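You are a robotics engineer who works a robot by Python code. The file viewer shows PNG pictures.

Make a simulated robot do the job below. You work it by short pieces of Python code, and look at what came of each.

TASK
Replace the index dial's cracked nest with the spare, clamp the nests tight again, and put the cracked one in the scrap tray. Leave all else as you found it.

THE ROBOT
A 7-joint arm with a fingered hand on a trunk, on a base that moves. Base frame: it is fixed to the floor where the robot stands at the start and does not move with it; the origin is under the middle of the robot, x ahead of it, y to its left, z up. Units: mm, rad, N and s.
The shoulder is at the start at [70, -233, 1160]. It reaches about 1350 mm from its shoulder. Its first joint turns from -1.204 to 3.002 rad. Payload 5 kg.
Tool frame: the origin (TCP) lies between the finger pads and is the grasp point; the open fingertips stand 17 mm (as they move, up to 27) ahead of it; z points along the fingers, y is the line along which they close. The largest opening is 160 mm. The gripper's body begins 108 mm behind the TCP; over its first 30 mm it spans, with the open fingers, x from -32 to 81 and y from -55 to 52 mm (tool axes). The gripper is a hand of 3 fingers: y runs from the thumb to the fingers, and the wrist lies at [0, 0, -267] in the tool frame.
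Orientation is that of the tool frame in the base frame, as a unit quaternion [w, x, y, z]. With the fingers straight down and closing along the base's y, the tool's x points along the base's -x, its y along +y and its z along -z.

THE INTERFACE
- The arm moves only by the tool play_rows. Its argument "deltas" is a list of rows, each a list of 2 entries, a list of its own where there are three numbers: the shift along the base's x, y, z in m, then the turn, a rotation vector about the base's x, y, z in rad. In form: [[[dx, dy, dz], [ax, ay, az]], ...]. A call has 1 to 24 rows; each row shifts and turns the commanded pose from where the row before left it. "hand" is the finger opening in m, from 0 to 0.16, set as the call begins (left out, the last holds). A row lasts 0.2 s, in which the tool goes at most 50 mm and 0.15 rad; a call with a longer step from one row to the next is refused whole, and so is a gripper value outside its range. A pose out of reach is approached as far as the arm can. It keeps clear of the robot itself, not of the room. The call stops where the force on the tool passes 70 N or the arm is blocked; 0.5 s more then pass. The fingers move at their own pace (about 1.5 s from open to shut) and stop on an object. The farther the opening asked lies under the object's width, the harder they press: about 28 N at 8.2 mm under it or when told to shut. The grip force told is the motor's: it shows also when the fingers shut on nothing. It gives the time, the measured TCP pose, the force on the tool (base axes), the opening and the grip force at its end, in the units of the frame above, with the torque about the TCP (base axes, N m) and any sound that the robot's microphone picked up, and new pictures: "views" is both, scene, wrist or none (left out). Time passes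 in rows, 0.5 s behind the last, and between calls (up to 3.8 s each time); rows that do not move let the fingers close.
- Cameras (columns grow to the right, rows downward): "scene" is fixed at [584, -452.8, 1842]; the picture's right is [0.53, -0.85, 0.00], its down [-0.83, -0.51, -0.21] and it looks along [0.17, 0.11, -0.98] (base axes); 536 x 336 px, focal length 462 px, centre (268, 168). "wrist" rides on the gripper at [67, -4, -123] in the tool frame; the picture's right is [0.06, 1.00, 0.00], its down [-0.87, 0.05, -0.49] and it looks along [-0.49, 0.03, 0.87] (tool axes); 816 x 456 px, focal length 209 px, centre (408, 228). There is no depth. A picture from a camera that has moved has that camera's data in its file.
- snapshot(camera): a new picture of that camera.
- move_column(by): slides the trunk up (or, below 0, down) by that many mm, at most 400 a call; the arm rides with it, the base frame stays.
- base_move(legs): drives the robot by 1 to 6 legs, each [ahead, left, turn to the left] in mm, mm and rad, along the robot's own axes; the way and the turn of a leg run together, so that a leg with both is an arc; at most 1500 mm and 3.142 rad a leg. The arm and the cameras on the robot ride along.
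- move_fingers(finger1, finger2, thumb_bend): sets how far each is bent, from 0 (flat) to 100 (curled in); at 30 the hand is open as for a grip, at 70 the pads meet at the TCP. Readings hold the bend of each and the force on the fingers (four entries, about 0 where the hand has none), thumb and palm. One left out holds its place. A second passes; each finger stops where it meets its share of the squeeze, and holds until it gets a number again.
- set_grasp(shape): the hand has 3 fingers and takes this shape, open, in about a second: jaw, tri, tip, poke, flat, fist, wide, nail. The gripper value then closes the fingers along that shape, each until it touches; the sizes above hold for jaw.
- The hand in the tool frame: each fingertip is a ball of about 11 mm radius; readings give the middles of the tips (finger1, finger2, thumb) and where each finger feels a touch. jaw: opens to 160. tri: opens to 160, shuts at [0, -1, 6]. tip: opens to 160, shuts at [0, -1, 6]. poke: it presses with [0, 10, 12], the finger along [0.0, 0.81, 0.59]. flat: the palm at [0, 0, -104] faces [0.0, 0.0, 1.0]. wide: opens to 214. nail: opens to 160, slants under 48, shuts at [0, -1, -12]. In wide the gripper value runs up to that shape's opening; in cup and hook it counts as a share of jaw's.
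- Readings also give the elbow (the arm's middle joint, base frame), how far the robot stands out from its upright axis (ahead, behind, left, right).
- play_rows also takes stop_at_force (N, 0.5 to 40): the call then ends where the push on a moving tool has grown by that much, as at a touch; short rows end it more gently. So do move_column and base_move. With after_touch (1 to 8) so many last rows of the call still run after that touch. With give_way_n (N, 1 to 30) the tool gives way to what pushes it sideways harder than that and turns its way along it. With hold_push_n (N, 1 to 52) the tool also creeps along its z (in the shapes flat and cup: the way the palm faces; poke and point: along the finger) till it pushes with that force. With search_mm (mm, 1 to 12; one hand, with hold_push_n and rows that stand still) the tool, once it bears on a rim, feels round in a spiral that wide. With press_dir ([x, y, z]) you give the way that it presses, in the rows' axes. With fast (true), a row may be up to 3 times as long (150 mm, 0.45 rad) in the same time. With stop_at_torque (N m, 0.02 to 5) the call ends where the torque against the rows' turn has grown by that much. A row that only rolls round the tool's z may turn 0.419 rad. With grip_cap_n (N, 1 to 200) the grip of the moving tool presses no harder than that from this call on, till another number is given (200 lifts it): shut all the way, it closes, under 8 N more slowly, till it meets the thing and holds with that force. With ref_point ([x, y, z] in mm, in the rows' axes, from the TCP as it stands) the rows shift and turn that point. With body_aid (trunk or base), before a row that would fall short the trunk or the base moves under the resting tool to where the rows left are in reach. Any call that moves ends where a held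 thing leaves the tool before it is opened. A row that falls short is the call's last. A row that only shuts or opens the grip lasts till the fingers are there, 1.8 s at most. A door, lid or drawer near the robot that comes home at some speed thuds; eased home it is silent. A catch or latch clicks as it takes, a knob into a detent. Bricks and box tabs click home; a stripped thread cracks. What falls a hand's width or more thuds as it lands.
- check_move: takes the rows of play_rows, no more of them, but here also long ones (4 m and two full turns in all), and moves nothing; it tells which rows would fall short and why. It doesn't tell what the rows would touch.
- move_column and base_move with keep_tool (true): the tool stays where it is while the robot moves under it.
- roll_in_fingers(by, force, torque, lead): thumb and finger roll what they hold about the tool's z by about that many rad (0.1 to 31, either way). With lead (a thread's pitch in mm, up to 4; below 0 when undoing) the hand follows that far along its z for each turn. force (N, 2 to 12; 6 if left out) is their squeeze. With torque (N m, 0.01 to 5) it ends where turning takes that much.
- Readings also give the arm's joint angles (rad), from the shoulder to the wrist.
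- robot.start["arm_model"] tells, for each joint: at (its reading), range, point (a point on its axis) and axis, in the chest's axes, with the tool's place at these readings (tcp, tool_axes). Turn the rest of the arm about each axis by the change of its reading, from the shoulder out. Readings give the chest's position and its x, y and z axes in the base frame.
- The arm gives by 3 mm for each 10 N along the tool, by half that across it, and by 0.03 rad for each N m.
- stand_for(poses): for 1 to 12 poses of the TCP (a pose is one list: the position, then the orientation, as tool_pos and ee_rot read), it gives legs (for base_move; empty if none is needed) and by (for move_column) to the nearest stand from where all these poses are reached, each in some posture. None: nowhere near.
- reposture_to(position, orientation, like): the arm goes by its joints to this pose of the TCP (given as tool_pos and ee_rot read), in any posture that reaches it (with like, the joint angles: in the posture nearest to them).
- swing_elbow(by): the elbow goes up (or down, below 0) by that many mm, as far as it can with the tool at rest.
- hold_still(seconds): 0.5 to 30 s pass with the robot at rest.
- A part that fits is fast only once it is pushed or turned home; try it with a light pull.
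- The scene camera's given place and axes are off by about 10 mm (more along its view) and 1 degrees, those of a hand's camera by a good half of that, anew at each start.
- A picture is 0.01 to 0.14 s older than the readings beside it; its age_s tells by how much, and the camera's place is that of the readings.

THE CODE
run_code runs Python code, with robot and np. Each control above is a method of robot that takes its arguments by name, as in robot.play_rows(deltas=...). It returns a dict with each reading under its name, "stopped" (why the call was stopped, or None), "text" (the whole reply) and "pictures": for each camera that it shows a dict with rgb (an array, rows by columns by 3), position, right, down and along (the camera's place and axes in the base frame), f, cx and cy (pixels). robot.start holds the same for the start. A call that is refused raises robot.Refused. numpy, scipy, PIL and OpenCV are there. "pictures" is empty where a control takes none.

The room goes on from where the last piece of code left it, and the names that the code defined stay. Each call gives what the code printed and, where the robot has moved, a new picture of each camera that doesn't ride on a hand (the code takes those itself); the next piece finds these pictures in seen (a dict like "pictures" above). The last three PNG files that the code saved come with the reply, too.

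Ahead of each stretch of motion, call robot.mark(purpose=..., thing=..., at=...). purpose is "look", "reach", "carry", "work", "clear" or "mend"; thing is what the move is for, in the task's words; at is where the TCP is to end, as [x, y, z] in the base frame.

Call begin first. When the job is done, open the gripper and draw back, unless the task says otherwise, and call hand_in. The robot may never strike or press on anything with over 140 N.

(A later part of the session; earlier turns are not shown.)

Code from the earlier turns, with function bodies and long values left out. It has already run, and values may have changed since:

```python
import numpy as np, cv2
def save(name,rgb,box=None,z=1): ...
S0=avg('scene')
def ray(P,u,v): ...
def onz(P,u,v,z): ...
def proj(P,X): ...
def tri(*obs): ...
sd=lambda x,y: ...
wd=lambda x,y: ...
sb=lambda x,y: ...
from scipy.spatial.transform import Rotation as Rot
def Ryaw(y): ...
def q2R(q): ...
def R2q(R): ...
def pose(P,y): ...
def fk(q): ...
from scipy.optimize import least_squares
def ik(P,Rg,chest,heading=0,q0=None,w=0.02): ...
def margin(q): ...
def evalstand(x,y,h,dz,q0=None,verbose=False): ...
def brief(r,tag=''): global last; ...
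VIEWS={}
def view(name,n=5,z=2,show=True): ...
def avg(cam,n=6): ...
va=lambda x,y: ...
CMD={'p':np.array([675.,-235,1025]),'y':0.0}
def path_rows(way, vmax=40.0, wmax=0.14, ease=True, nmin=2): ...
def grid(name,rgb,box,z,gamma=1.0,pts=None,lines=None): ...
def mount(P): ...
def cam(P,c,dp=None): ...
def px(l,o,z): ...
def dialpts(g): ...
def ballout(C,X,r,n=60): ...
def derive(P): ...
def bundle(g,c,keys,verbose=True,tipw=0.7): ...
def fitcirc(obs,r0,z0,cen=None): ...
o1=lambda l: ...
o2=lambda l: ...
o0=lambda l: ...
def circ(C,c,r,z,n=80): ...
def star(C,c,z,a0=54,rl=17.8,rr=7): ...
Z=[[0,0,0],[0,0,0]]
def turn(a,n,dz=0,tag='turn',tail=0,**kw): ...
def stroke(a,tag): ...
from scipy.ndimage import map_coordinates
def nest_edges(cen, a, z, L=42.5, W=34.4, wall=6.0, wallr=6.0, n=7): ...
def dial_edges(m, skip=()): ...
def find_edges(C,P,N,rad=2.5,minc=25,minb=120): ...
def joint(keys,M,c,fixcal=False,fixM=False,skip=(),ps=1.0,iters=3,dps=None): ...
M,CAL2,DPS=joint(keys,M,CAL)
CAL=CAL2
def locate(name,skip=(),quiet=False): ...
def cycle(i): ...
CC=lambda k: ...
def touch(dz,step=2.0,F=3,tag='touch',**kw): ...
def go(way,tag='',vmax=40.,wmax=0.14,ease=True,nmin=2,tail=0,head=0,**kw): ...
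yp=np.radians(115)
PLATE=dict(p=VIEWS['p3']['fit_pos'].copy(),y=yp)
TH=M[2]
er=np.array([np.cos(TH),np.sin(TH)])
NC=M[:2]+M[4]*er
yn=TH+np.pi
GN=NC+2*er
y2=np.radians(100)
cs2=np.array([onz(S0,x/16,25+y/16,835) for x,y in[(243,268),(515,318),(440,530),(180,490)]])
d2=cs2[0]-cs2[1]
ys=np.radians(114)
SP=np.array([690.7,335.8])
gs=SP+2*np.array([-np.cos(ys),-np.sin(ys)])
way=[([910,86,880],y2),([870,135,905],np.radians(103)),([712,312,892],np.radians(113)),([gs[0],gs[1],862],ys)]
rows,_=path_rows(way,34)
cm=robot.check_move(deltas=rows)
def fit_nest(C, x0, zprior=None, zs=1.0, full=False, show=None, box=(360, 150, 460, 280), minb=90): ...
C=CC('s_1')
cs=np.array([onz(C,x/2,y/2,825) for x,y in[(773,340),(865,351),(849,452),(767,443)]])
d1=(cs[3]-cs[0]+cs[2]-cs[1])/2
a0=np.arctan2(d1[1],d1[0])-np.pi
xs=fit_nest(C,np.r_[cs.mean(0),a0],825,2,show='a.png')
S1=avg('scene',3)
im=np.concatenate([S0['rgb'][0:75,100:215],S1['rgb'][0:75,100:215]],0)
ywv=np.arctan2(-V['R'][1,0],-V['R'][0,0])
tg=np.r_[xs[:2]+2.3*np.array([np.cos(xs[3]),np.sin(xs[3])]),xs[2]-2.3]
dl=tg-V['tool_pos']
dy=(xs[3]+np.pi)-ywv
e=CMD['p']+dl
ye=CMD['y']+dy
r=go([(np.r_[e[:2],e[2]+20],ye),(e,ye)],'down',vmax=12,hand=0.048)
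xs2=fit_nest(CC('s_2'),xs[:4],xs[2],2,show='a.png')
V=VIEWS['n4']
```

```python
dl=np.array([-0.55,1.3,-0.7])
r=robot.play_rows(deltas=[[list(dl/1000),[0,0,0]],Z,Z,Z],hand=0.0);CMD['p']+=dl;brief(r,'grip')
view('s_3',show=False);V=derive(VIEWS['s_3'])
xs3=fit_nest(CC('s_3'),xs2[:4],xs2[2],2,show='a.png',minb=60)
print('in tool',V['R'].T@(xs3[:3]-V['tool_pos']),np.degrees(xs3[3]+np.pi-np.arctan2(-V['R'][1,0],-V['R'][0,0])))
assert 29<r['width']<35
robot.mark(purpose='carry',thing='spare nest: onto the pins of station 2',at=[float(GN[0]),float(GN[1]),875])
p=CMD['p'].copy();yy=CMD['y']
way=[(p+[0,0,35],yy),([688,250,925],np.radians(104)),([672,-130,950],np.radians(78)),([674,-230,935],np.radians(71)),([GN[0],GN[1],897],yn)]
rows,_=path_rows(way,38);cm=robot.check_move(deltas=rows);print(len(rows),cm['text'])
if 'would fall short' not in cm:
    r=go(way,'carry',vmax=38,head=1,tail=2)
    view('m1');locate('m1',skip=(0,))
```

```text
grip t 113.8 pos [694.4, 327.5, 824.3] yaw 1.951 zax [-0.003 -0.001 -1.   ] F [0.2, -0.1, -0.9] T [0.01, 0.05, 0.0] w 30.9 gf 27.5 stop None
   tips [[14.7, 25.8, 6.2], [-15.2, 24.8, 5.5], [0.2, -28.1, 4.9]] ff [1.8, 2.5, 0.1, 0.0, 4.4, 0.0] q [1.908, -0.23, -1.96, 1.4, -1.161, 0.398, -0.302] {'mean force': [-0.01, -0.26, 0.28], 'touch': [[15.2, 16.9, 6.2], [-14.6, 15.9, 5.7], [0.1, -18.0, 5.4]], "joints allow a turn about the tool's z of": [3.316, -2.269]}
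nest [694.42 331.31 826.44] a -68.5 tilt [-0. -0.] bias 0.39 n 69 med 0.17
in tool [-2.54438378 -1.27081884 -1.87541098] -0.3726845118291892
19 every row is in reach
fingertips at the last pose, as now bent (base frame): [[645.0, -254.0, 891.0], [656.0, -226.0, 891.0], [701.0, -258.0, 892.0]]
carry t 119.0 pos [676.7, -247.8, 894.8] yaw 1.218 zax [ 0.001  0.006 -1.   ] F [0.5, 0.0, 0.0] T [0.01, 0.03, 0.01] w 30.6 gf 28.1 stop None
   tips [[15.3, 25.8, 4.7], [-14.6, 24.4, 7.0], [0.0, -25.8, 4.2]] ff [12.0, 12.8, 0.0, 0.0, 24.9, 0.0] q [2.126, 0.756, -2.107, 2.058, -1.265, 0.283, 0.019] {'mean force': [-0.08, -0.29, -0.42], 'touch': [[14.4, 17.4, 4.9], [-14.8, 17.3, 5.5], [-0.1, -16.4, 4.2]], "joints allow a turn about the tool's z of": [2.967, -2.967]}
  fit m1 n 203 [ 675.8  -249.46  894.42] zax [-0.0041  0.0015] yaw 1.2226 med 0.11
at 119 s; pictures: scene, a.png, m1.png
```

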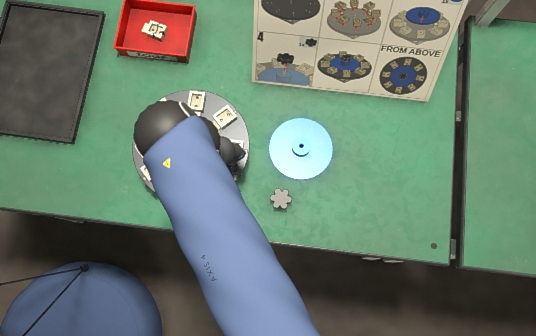

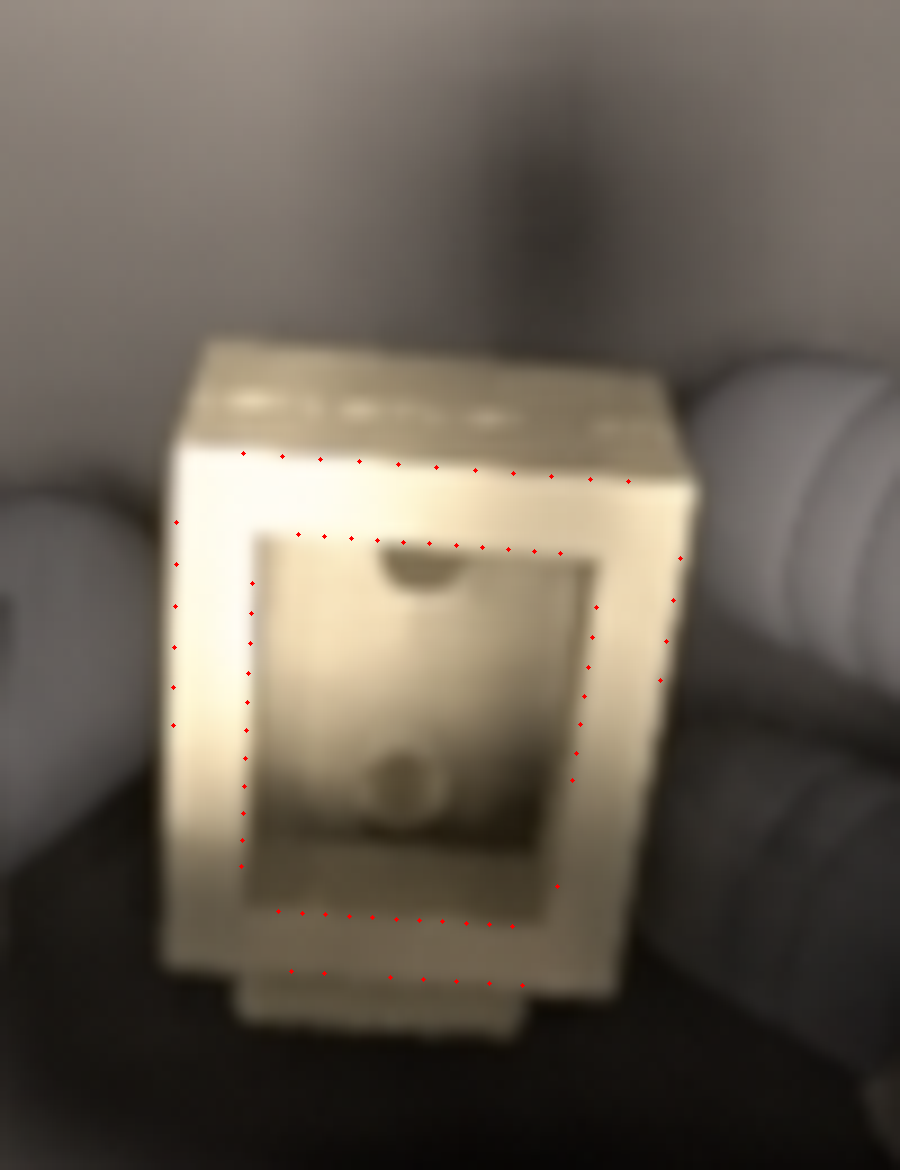

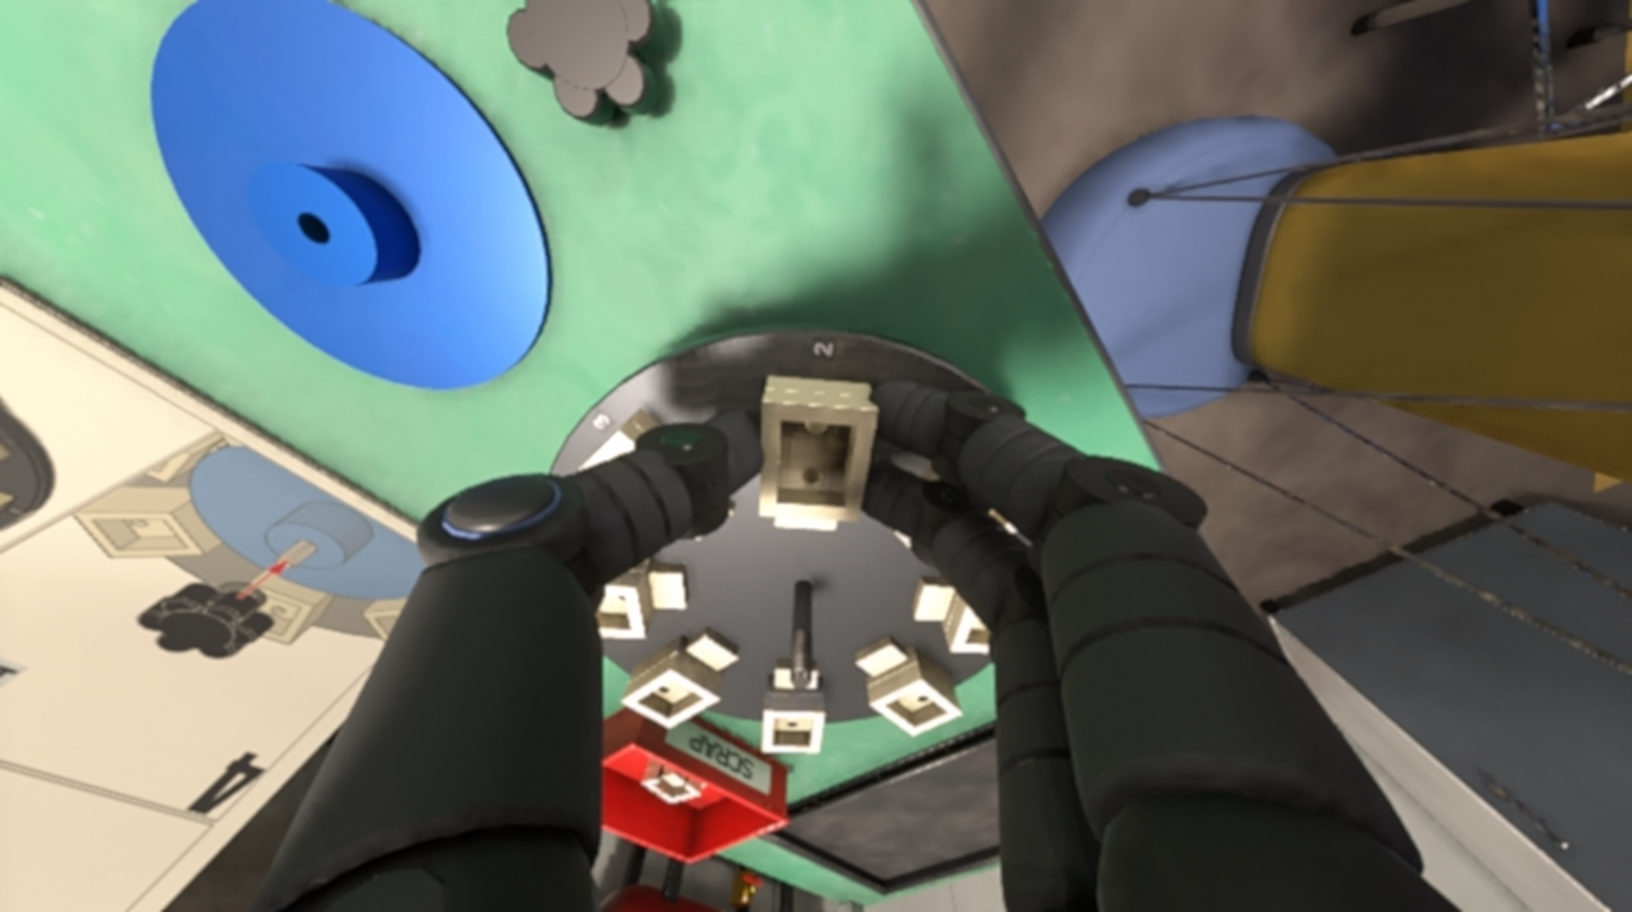

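```python
def nest_err(k,z,show=None,full=False):
    V=VIEWS[k]
    c0=V['fit_pos']+V['fit_R']@np.array([-2.3,-0.3,-2.4])
    x=fit_nest(CC(k),np.r_[c0,TH],c0[2],1.5,show=show,minb=55,full=full)
    e=x[:2]-NC;et=np.array([-er[1],er[0]])
    print(k,'radial',(e@er).round(2),'tang',(e@et).round(2),'dz',(x[2]-M[3]).round(2),'dyaw',np.degrees(x[3]-TH).round(2),'in tool',(V['fit_R'].T@(x[:3]-V['fit_pos'])).round(2))
    return x
for k in('n2','n3','n4','n5'):
    if k in('n2',):
        x=fit_nest(CC(k),np.r_[NC,M[3],TH],M[3],0.3,minb=55);print(k,(x[:2]-NC)@er,(x[:2]-NC)@np.array([-er[1],er[0]]),np.degrees(x[3]-TH))
    else: nest_err(k,0,show='a.png' if k=='n4' else None)
xm=nest_err('m1',0,show='b.png');nest_err('m1',0,full=True);nest_err('n4',0,full=True)
```

```text
nest [ 675.39 -246.19  877.36] a -110.59 tilt [ 0. -0.] bias 0.21 n 42 med 0.24
n2 0.3343897539211709 -0.13449924268585933 -0.668042739571291
nest [ 675.73 -245.47  876.48] a -110.01 tilt [ 0. -0.] bias 0.47 n 47 med 0.14
n3 radial -0.46 tang -0.07 dz -0.88 dyaw -0.08 in tool [-3.78  0.38 -2.01]
nest [ 675.61 -245.92  877.43] a -110.21 tilt [ 0. -0.] bias 0.59 n 43 med 0.19
n4 radial 0.01 tang -0.02 dz 0.07 dyaw -0.29 in tool [-2.66 -0.25 -2.94]
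nest [ 676.17 -245.74  901.66] a -109.44 tilt [ 0. -0.] bias 0.54 n 49 med 0.15
n5 radial -0.35 tang 0.45 dz 24.3 dyaw 0.49 in tool [-3.    0.41 -2.81]
nest [ 676.74 -247.22  897.16] a -110.96 tilt [ 0. -0.] bias 0.48 n 52 med 0.2
m1 radial 0.85 tang 1.48 dz 19.8 dyaw -1.03 in tool [-2.43 -0.11 -2.74]
nest [ 676.82 -246.85  896.49] a -111.1 tilt [ 0.011 -0.018] bias 0.46 n 51 med 0.18
m1 radial 0.47 tang 1.43 dz 19.12 dyaw -1.18 in tool [-2.8  -0.07 -2.06]
nest [ 675.67 -245.54  876.61] a -110.32 tilt [ 0.019 -0.026] bias 0.59 n 44 med 0.16
n4 radial -0.37 tang -0.09 dz -0.75 dyaw -0.4 in tool [-3.05 -0.19 -2.13]
at 119 s; pictures: a.png, b.png
```

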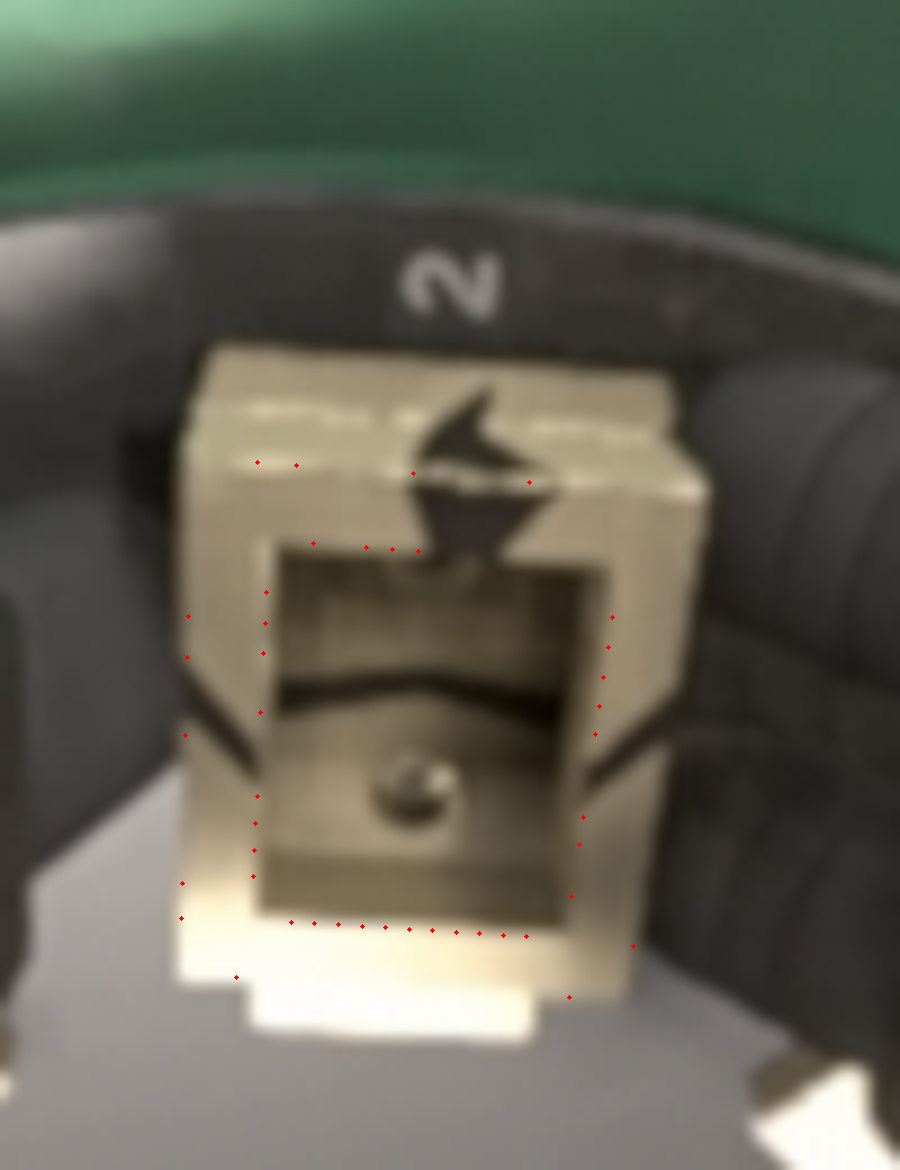

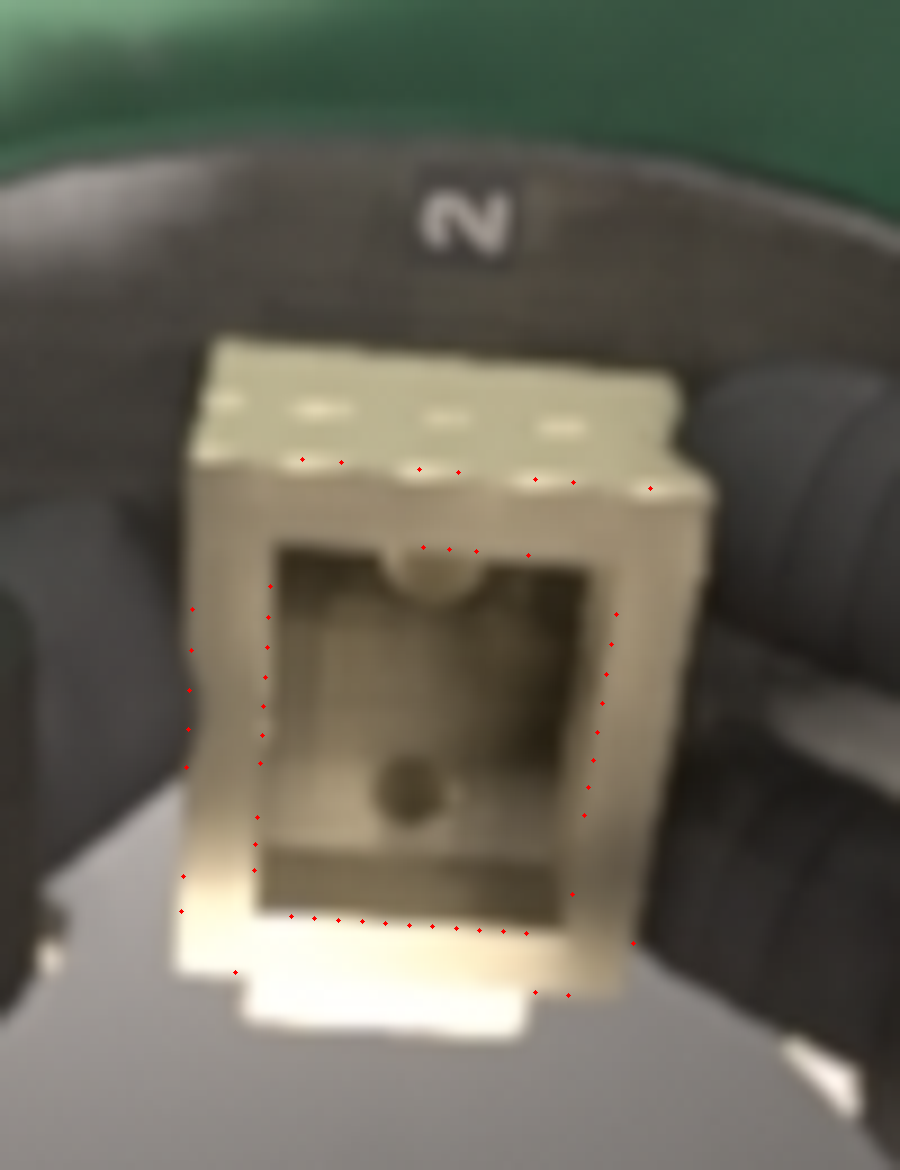

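```python
et=np.array([-er[1],er[0]])
dl=np.r_[-0.8*er-1.45*et,-5.0]
r=go([(CMD['p']+dl,CMD['y']+0.014)],'align',vmax=5,ease=False,tail=1)
view('m2',show=False);locate('m2',skip=(0,));xm=nest_err('m2',0,show='a.png')
```

```text
align t 119.6 pos [674.6, -247.8, 890.9] yaw 1.235 zax [ 0.001 -0.002 -1.   ] F [0.0, -0.1, -0.8] T [0.0, -0.02, 0.0] w 30.6 gf 27.5 stop None
   tips [[15.3, 25.8, 4.7], [-14.6, 24.4, 7.0], [0.0, -25.8, 4.2]] ff [11.9, 12.9, 0.1, 0.0, 24.9, 0.0] q [2.135, 0.747, -2.126, 2.063, -1.251, 0.278, 0.012] {'touch': [[15.8, 17.0, 4.9], [-15.1, 16.9, 6.4], [-0.1, -17.5, 4.3]], "joints allow a turn about the tool's z of": [2.967, -2.967]}
  fit m2 n 202 [ 674.85 -248.57  890.96] zax [-0.0032 -0.0029] yaw 1.2367 med 0.11
nest [ 675.74 -246.25  893.57] a -109.98 tilt [ 0. -0.] bias 0.46 n 49 med 0.2
m2 radial 0.27 tang 0.21 dz 16.21 dyaw -0.06 in tool [-2.47 -0.07 -2.62]
at 120 s; pictures: scene, a.png
```

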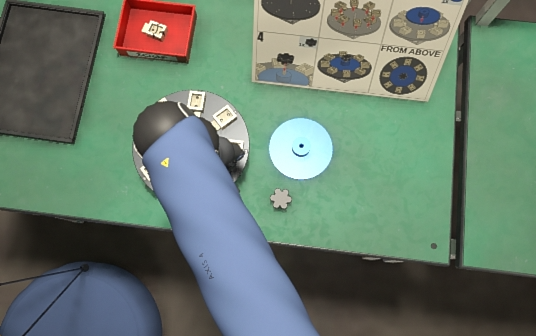

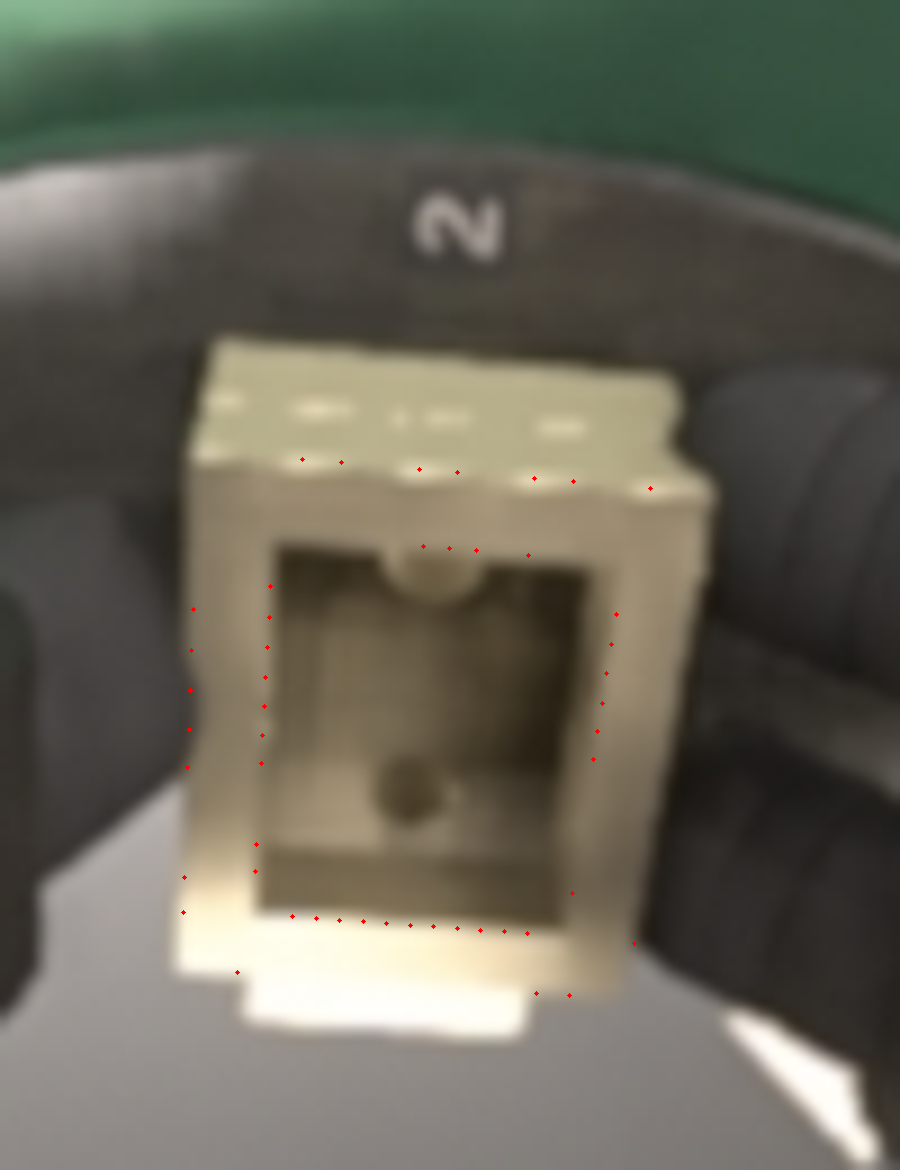

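```python
robot.mark(purpose='work',thing='spare nest: seat it on its pins',at=[float(GN[0]),float(GN[1]),874.5])
r=touch(-20,2.0,7)
view('m3',show=False);locate('m3',skip=(0,));xm=nest_err('m3',0,show='a.png')
```

```text
touch t 121.8 pos [675.3, -249.2, 875.1] yaw 1.235 zax [ 0.  0. -1.] F [0.4, -1.7, 5.3] T [0.04, 0.08, 0.03] w 30.4 gf 28.0 stop None
   tips [[14.8, 24.3, 5.7], [-14.6, 24.4, 7.0], [0.0, -25.8, 4.2]] ff [12.0, 14.8, 0.0, 0.0, 27.1, 0.1] q [2.108, 0.749, -2.129, 2.065, -1.239, 0.251, 0.014] {'touch': [[15.4, 16.8, 6.3], [-15.0, 15.2, 6.0], [0.2, -15.9, 4.3]], "joints allow a turn about the tool's z of": [2.967, -2.967]}
  fit m3 n 204 [ 674.45 -248.24  874.4 ] zax [-0.0003 -0.0036] yaw 1.2394 med 0.1
nest [ 675.51 -245.91  877.09] a -110.33 tilt [ 0. -0.] bias 0.48 n 54 med 0.23
m3 radial 0.03 tang -0.11 dz -0.27 dyaw -0.41 in tool [-2.54 -0.25 -2.7 ]
at 122 s; pictures: scene, a.png
```

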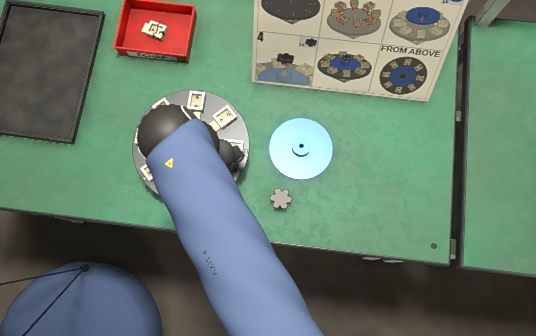

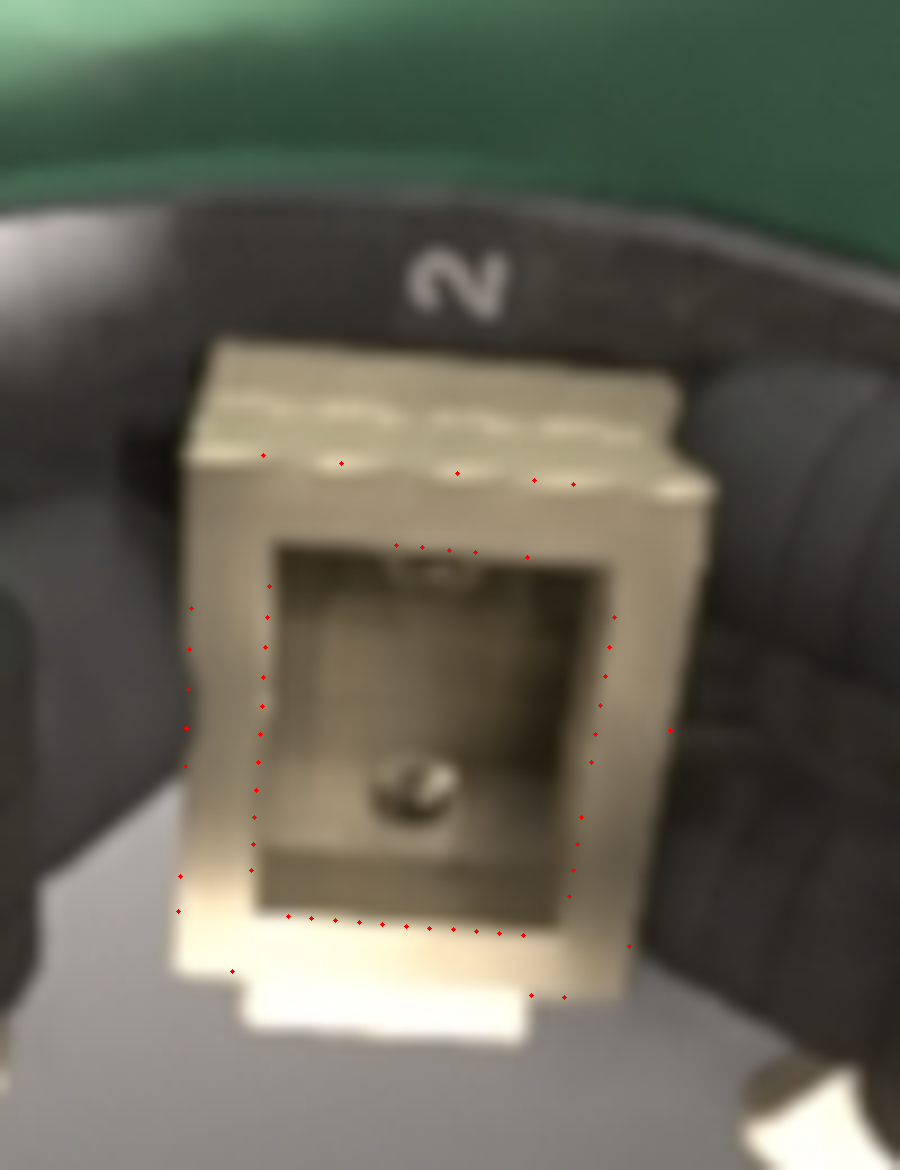

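```python
CMD['p']=np.array([674.6,-248.3,872.8])
robot.mark(purpose='clear',thing='spare nest',at=[674.6,-248.3,900])
rows=[[[0,0,0.0012],[0,0,0]],Z,Z,[[0,0,0.006],[0,0,0]],[[0,0,0.018],[0,0,0]]]
r=robot.play_rows(deltas=rows,hand=0.042);CMD['p'][2]+=25.2;brief(r,'release')
view('m4',show=False);locate('m4')
x=fit_nest(CC('m4'),np.r_[NC,M[3],TH],M[3],1,minb=55,show='a.png');print((x[:2]-NC)@er,(x[:2]-NC)@et,x[2]-M[3])
pk=PLATE['park']
robot.mark(purpose='reach',thing='clamp plate hub',at=[845,-362,826])
r=go([([685,-256,918],np.radians(72)),([800,-335,910],np.radians(88)),([843,-360,875],np.radians(94)),([pk[0],pk[1],850],PLATE['ypark'])],'to plate',vmax=32,hand=0.058,tail=1)
view('q1');print(derive(VIEWS['q1'])['tool_pos'])
```

```text
release t 123.3 pos [672.8, -247.1, 896.3] yaw 1.237 zax [ 0.003  0.002 -1.   ] F [1.1, -0.1, -0.9] T [0.01, 0.01, -0.03] w 43.4 gf 0.1 stop None
   tips [[14.4, 31.3, 5.7], [-15.6, 30.6, 6.6], [0.0, -32.5, 3.9]] ff [0.1, 0.0, 0.1, 0.1, 0.0, 0.0] q [2.133, 0.754, -2.11, 2.066, -1.264, 0.283, 0.01] {"joints allow a turn about the tool's z of": [2.967, -2.967]}
  fit m4 n 234 [ 673.11 -247.48  896.81] zax [-0.0006 -0.0009] yaw 1.2403 med 0.11
nest [ 675.96 -244.77  875.5 ] a -110.49 tilt [ 0. -0.] bias 0.34 n 40 med 0.2
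-1.1949815742900065 -0.0815628801480673 -1.8641586555323784
to plate t 125.7 pos [846.4, -360.6, 848.6] yaw 1.657 zax [-0.001  0.001 -1.   ] F [1.4, -1.3, 0.3] T [0.0, -0.01, -0.02] w 58.6 gf 0.1 stop None
   tips [[15.3, 37.9, 4.6], [-15.1, 38.3, 5.1], [-0.5, -40.8, 3.9]] ff [0.0, 0.0, 0.0, 0.0, 0.1, 0.0] q [2.051, 0.679, -2.271, 1.578, -1.185, 0.358, -0.817] {"joints allow a turn about the tool's z of": [3.84, -2.269]}
[ 847.2428012  -359.57112548  848.82596744]
at 126 s; pictures: scene, a.png, q1.png
```

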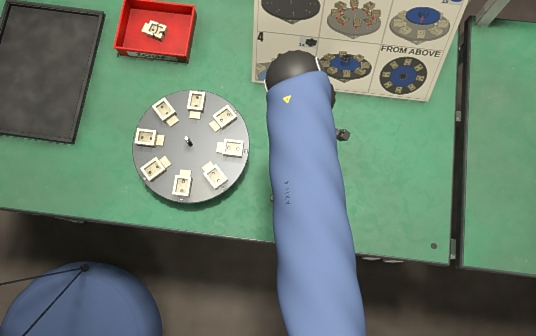

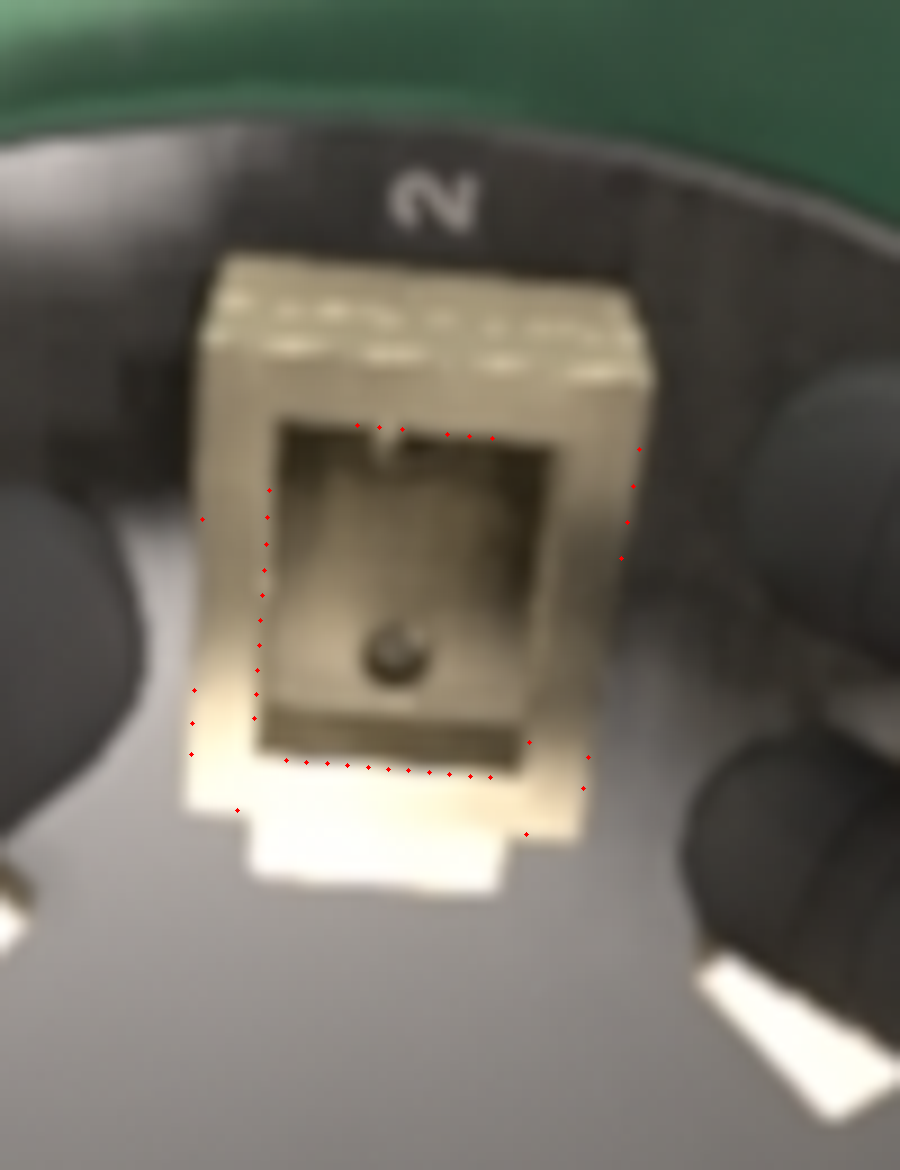

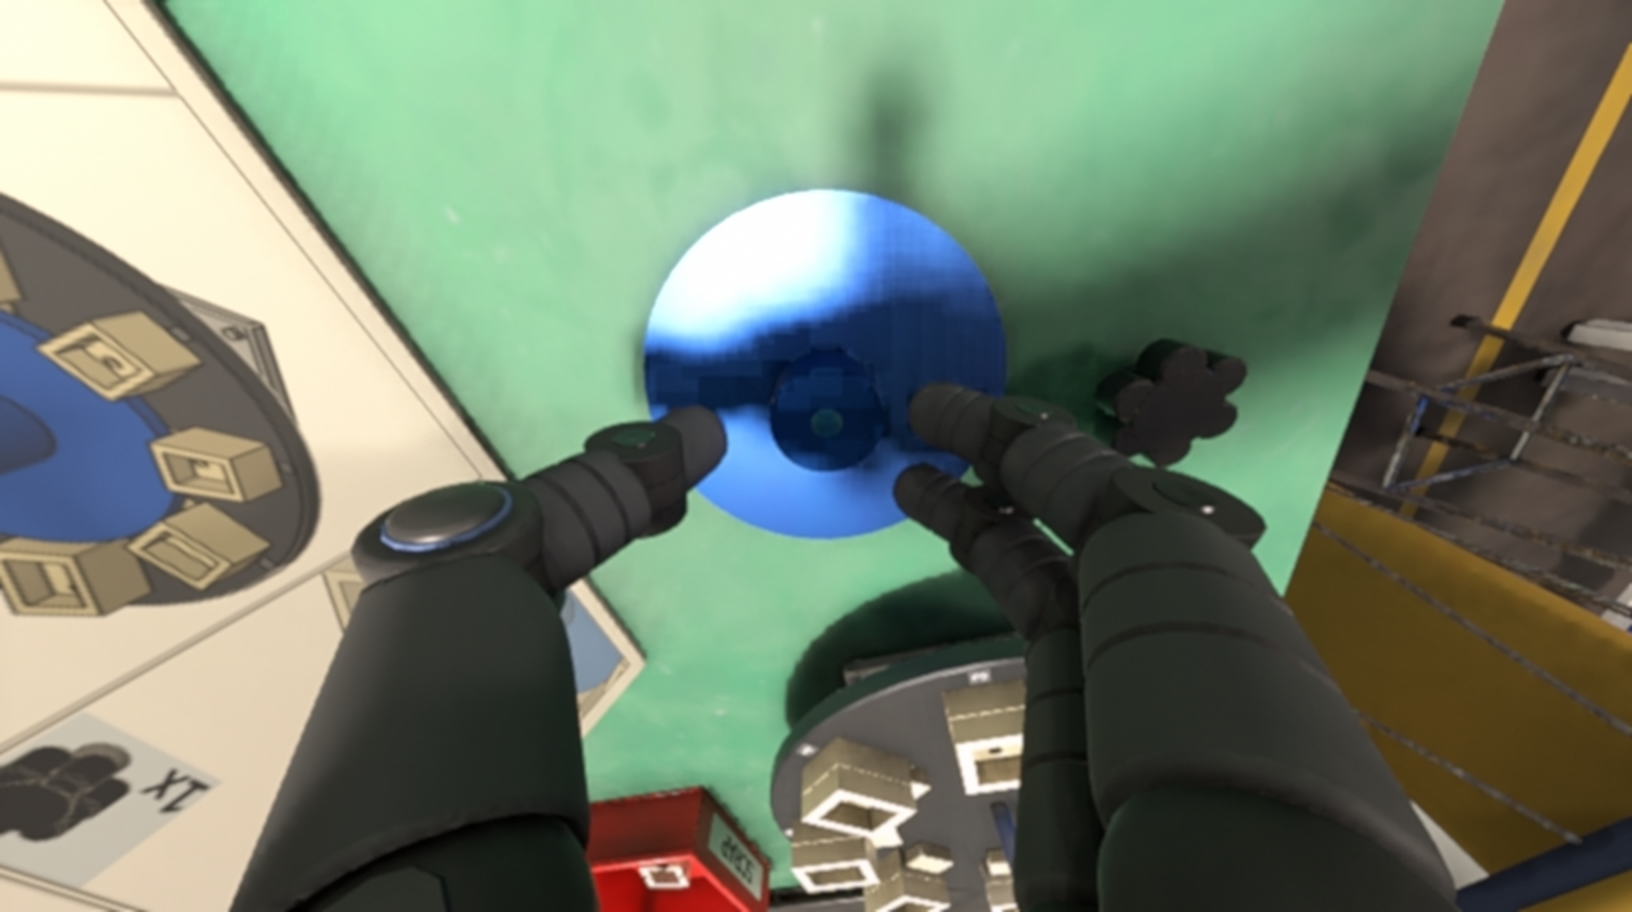

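```python
def fit_plate(k,x0,r=73.0,show=None,tilt=False,zprior=None):
    # in the tool frame: x=(cx,cy,cz of the top rim, tilt x, tilt y)
    V=VIEWS[k];C=cam(dict(R=np.eye(3),tool_pos=np.zeros(3),rgb=V['rgb']),CAL)
    rgb=V['rgb'];t=np.linspace(0,2*np.pi,240,endpoint=False)
    def pts(x,rr=r):
        return np.stack([rr*np.cos(t),rr*np.sin(t),0*t],1)@Rot.from_rotvec([x[3],x[4],0]).as_matrix().T+x[:3]
    x=np.r_[x0,0,0]
    for it in range(4):
        rad=[6,3,2,1.5][it]
        uv=proj(C,pts(x));n=proj(C,pts(x,r+.5))-uv;n/=np.linalg.norm(n,axis=1)[:,None]
        s=np.arange(-rad-2,rad+2.01,.25);Q=uv[:,None]+s[None,:,None]*n[:,None]
        I=np.stack([map_coordinates(rgb[...,c],[Q[...,1]-.5,Q[...,0]-.5],order=3,mode='nearest') for c in range(3)],-1)
        g=np.linalg.norm(I[:,:-4]-I[:,4:],axis=2);sg=s[2:-2];g[:,np.abs(sg)>rad]=-1e3
        j=np.clip(g.argmax(1),1,g.shape[1]-2);i=np.arange(len(t));a_,b,c_=g[i,j-1],g[i,j],g[i,j+1]
        off=sg[j]+.25*np.clip(.5*(a_-c_)/(a_-2*b+c_-1e-9),-1,1)
        ins=I[i,np.clip(j+2-8,0,None)];out=I[i,np.clip(j+2+8,None,len(s)-1)]
        ok=(a_>-100)&(c_>-100)&(b>12)&(ins[:,2]-ins[:,0]>45)&(out.mean(1)>60)&(ins[:,0]<200)
        q=uv+off[:,None]*n
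        f=lambda x:np.r_[(((q-proj(C,pts(x)))*n).sum(1)/.3)[ok],x[3:5]/(0.05 if tilt else 1e-4),0 if zprior is None else (x[2]-zprior)/0.2]
        so=least_squares(f,x,loss='soft_l1',x_scale='jac');x=so.x
    if show: grid(show,rgb,(290,80,530,300),5,0.9,pts=proj(C,pts(x))[ok])
    print(k,'plate in tool',x[:3].round(2),'tilt',x[3:].round(3),'n',ok.sum(),'med',(np.median(np.abs(so.fun))*.3).round(2))
    return x
for k in('p3','p4','p5','p6'): fit_plate(k,[0,2,19]);fit_plate(k,[0,2,19],tilt=True)
xq=fit_plate('q1',[0,4,42],show='a.png')
V=VIEWS['p3'];print(V['fit_R'].T@(np.r_[M[:2],871]-V['fit_pos']))
```

```text
p3 plate in tool [-0.05  1.76 18.95] tilt [0. 0.] n 98 med 0.2
p3 plate in tool [-0.22  2.09 18.75] tilt [0.013 0.007] n 97 med 0.14
p4 plate in tool [-0.1   1.05 19.61] tilt [0. 0.] n 132 med 0.19
p4 plate in tool [-0.29  1.4  19.4 ] tilt [0.011 0.006] n 132 med 0.17
p5 plate in tool [-0.    1.64 19.71] tilt [ 0. -0.] n 118 med 0.08
p5 plate in tool [ 0.04  1.73 19.83] tilt [ 0.004 -0.003] n 118 med 0.08
p6 plate in tool [-0.58  1.15 18.94] tilt [ 0. -0.] n 122 med 0.11
p6 plate in tool [-0.52  1.26 19.18] tilt [ 0.004 -0.005] n 122 med 0.09
q1 plate in tool [ 1.84  3.81 43.11] tilt [ 0. -0.] n 123 med 0.14
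[-0.40157816  1.8287356  18.56208358]
at 126 s; pictures: a.png
```

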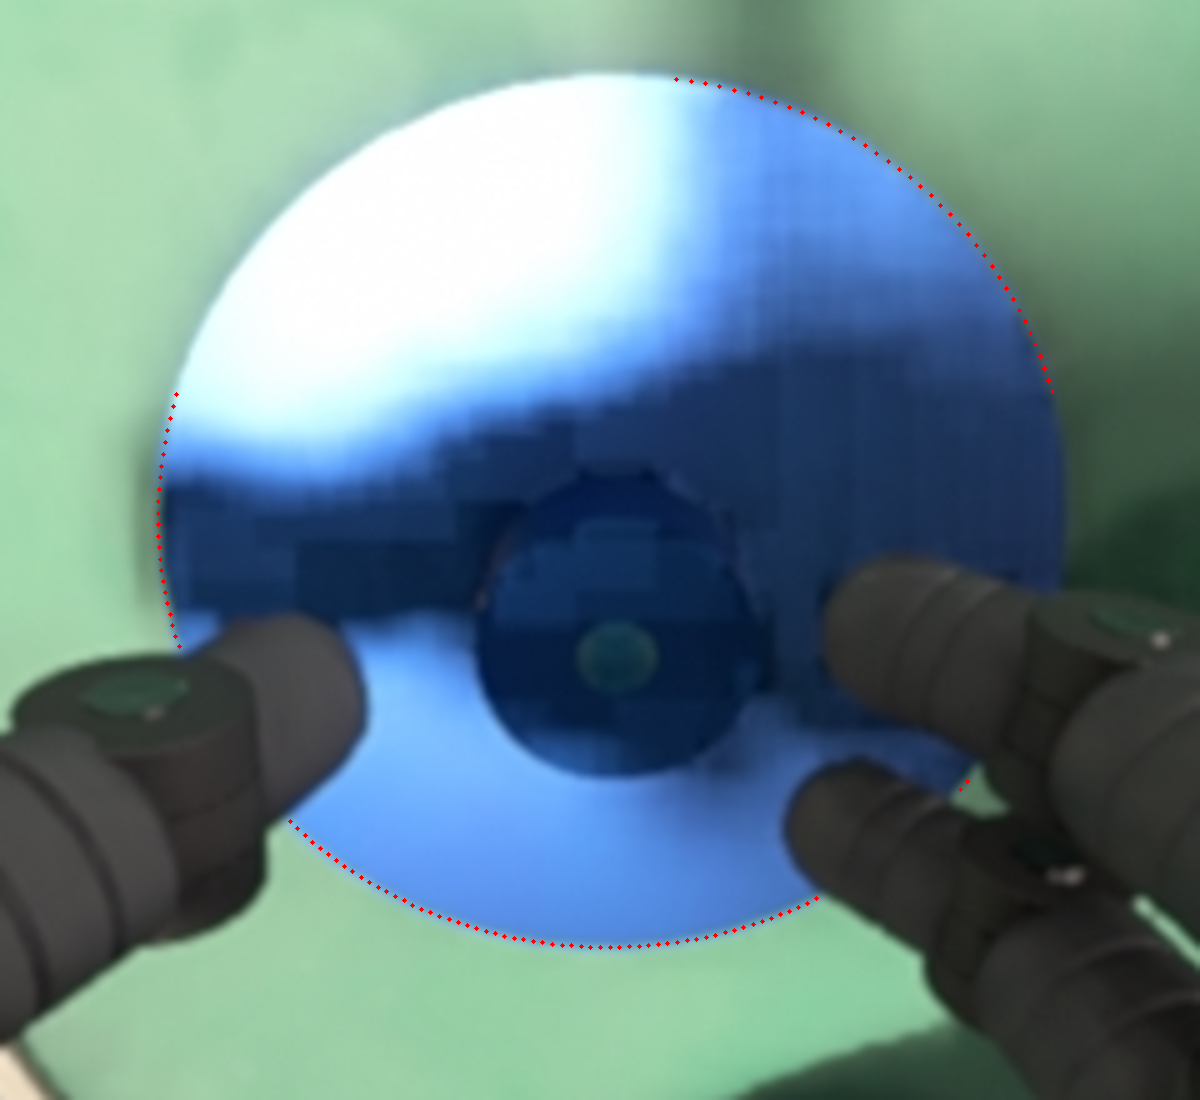

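```python
dl=Ryaw(CMD['y'])@np.array([1.6,2.0,23.7])
r=go([(CMD['p']+dl,CMD['y'])],'down',vmax=12)
view('q2',3,show=False);x=fit_plate('q2',[0,2,19])
if abs(x[0])<1.5 and abs(x[1]-1.5)<1.5 and abs(x[2]-19.3)<2:
    r=robot.play_rows(deltas=[Z],hand=0.0);brief(r,'grip')
    view('q3',3,show=False);x=fit_plate('q3',[0,2,19],tilt=True)
    assert 28<r['width']<34
    robot.mark(purpose='carry',thing='clamp plate: back onto the stud',at=[710.3,-154.7,889.6])
    p=CMD['p'].copy()
    r=go([(p+[0,0,55],CMD['y']),([828,-338,940],np.radians(99)),([735,-192,958],np.radians(111)),([710.3,-154.7,946],yp)],'carry',vmax=30,tail=2)
    view('q4');locate('q4');x=fit_plate('q4',[0,2,19],tilt=True)
```

```text
down t 126.6 pos [842.9, -362.5, 825.2] yaw 1.654 zax [-0.001  0.001 -1.   ] F [-0.1, 0.2, 0.0] T [0.0, 0.02, -0.01] w 58.7 gf 0.0 stop None
   tips [[15.3, 37.9, 4.6], [-15.1, 38.3, 5.1], [-0.5, -40.8, 3.9]] ff [0.0, 0.1, 0.0, 0.0, 0.0, 0.0] q [2.007, 0.695, -2.246, 1.58, -1.183, 0.323, -0.819] {"joints allow a turn about the tool's z of": [3.84, -2.269]}
q2 plate in tool [ 0.33  0.74 19.7 ] tilt [ 0. -0.] n 125 med 0.11
grip t 129.3 pos [843.2, -361.4, 824.7] yaw 1.654 zax [ 0.001  0.001 -1.   ] F [-0.3, 0.8, -0.8] T [0.05, 0.01, 0.01] w 33.8 gf 28.5 stop None
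   tips [[14.3, 24.2, 5.3], [-14.4, 24.4, 6.0], [0.1, -28.9, 4.1]] ff [12.0, 12.2, 0.0, 0.1, 24.3, 0.0] q [2.009, 0.695, -2.246, 1.583, -1.183, 0.321, -0.817] {'mean force': [0.23, -0.13, -0.05], 'touch': [[11.5, 17.1, 5.1], [-12.0, 17.4, 5.9], [0.8, -19.6, 4.2]], "joints allow a turn about the tool's z of": [3.84, -2.269]}
q3 plate in tool [ 0.44  0.65 18.19] tilt [ 0.    -0.006] n 118 med 0.07
carry t 132.6 pos [710.0, -154.9, 946.0] yaw 2.008 zax [ 0.001  0.002 -1.   ] F [-0.3, -0.1, -3.1] T [0.0, 0.01, -0.02] w 33.7 gf 28.0 stop None
   tips [[14.3, 24.2, 5.3], [-14.4, 24.4, 6.0], [-0.1, -27.7, 4.3]] ff [12.3, 12.4, 0.0, 0.0, 24.0, 0.1] q [2.157, 0.574, -2.063, 1.955, -1.25, 0.386, -0.684] {'mean force': [-0.4, 1.09, -3.56], 'touch': [[11.8, 17.9, 5.2], [-11.7, 17.5, 5.7], [-0.1, -20.6, 3.6]], "joints allow a turn about the tool's z of": [3.665, -2.443]}
  fit q4 n 145 [ 710.28 -154.8   945.68] zax [ 0.0015 -0.003 ] yaw 2.0108 med 0.14
q4 plate in tool [-0.01  1.01 18.25] tilt [0.014 0.007] n 129 med 0.14
at 133 s; pictures: scene, q4.png
```

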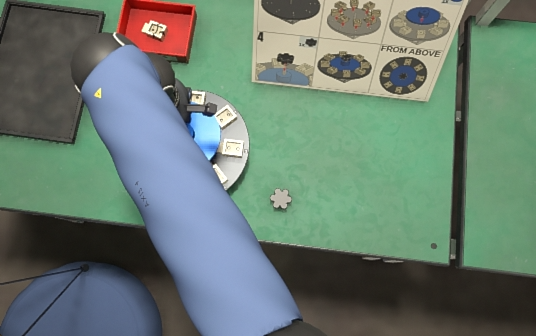

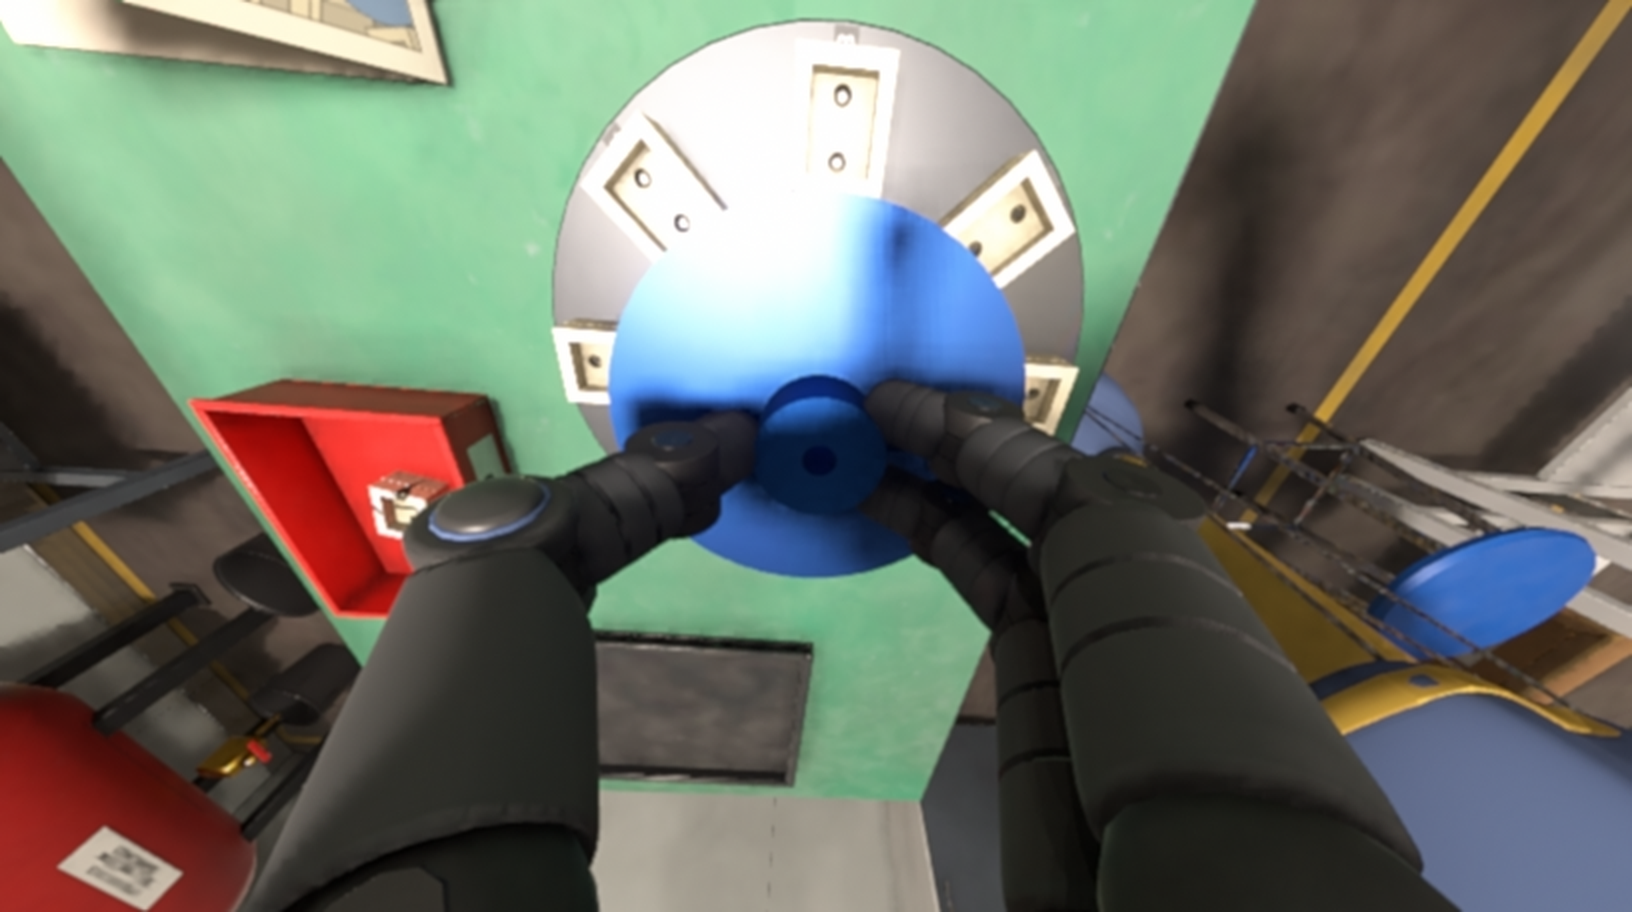

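```python
robot.mark(purpose='work',thing='clamp plate: down the stud onto the nests',at=[709.3,-154.9,889])
rows=[[[-0.001,-0.0001,-0.004],[0,0,0]]]+[[[0,0,-0.003],[0,0,0]]]*5+[[[0,0,-0.004],[0,0,0]]]*8+[[[0,0,-0.002],[0,0,0]]]*5
r=robot.play_rows(deltas=rows,stop_at_force=9);brief(r,'lower')
view('q5');locate('q5');x=fit_plate('q5',[0,2,19],tilt=True)
V=VIEWS['q5'];print('plate top',V['fit_pos']+V['fit_R']@x[:3])
V=VIEWS['p3'];print('ref',V['fit_pos']+V['fit_R']@fit_plate('p3',[0,2,19],tilt=True)[:3])
```

```text
lower t 134.5 pos [710.0, -153.0, 931.2] yaw 2.008 zax [ 0.001  0.002 -1.   ] F [0.0, -1.2, -4.5] T [-0.08, 0.01, 0.02] w 33.7 gf 27.8 stop stopped in row 7: the force on the tool changed by as much as was asked; the commanded pose now lies on the row's line, as far along as the tool got
   tips [[14.3, 24.2, 5.3], [-14.4, 24.4, 6.0], [-0.1, -27.7, 4.3]] ff [13.5, 12.4, 0.0, 0.1, 23.9, 0.1] q [2.138, 0.574, -2.063, 1.962, -1.243, 0.365, -0.675] {'touch': [[12.3, 16.2, 5.1], [-12.7, 17.1, 6.0], [-0.3, -20.3, 3.8]], "joints allow a turn about the tool's z of": [3.665, -2.443], 'stopped in row 7': "the force on the tool changed by as much as was asked; the commanded pose now lies on the row's line, as far along as the tool got"}
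  fit q5 n 195 [ 708.98 -153.62  931.22] zax [ 0.0018 -0.0037] yaw 2.0104 med 0.15
q5 plate in tool [ 0.43  0.78 18.48] tilt [0.008 0.013] n 115 med 0.25
plate top [ 708.48862067 -154.41778508  912.73880887]
p3 plate in tool [-0.22  2.09 18.75] tilt [0.013 0.007] n 97 med 0.14
ref [ 708.3668532  -155.4550393   870.81088485]
at 134 s; pictures: scene, q5.png
```

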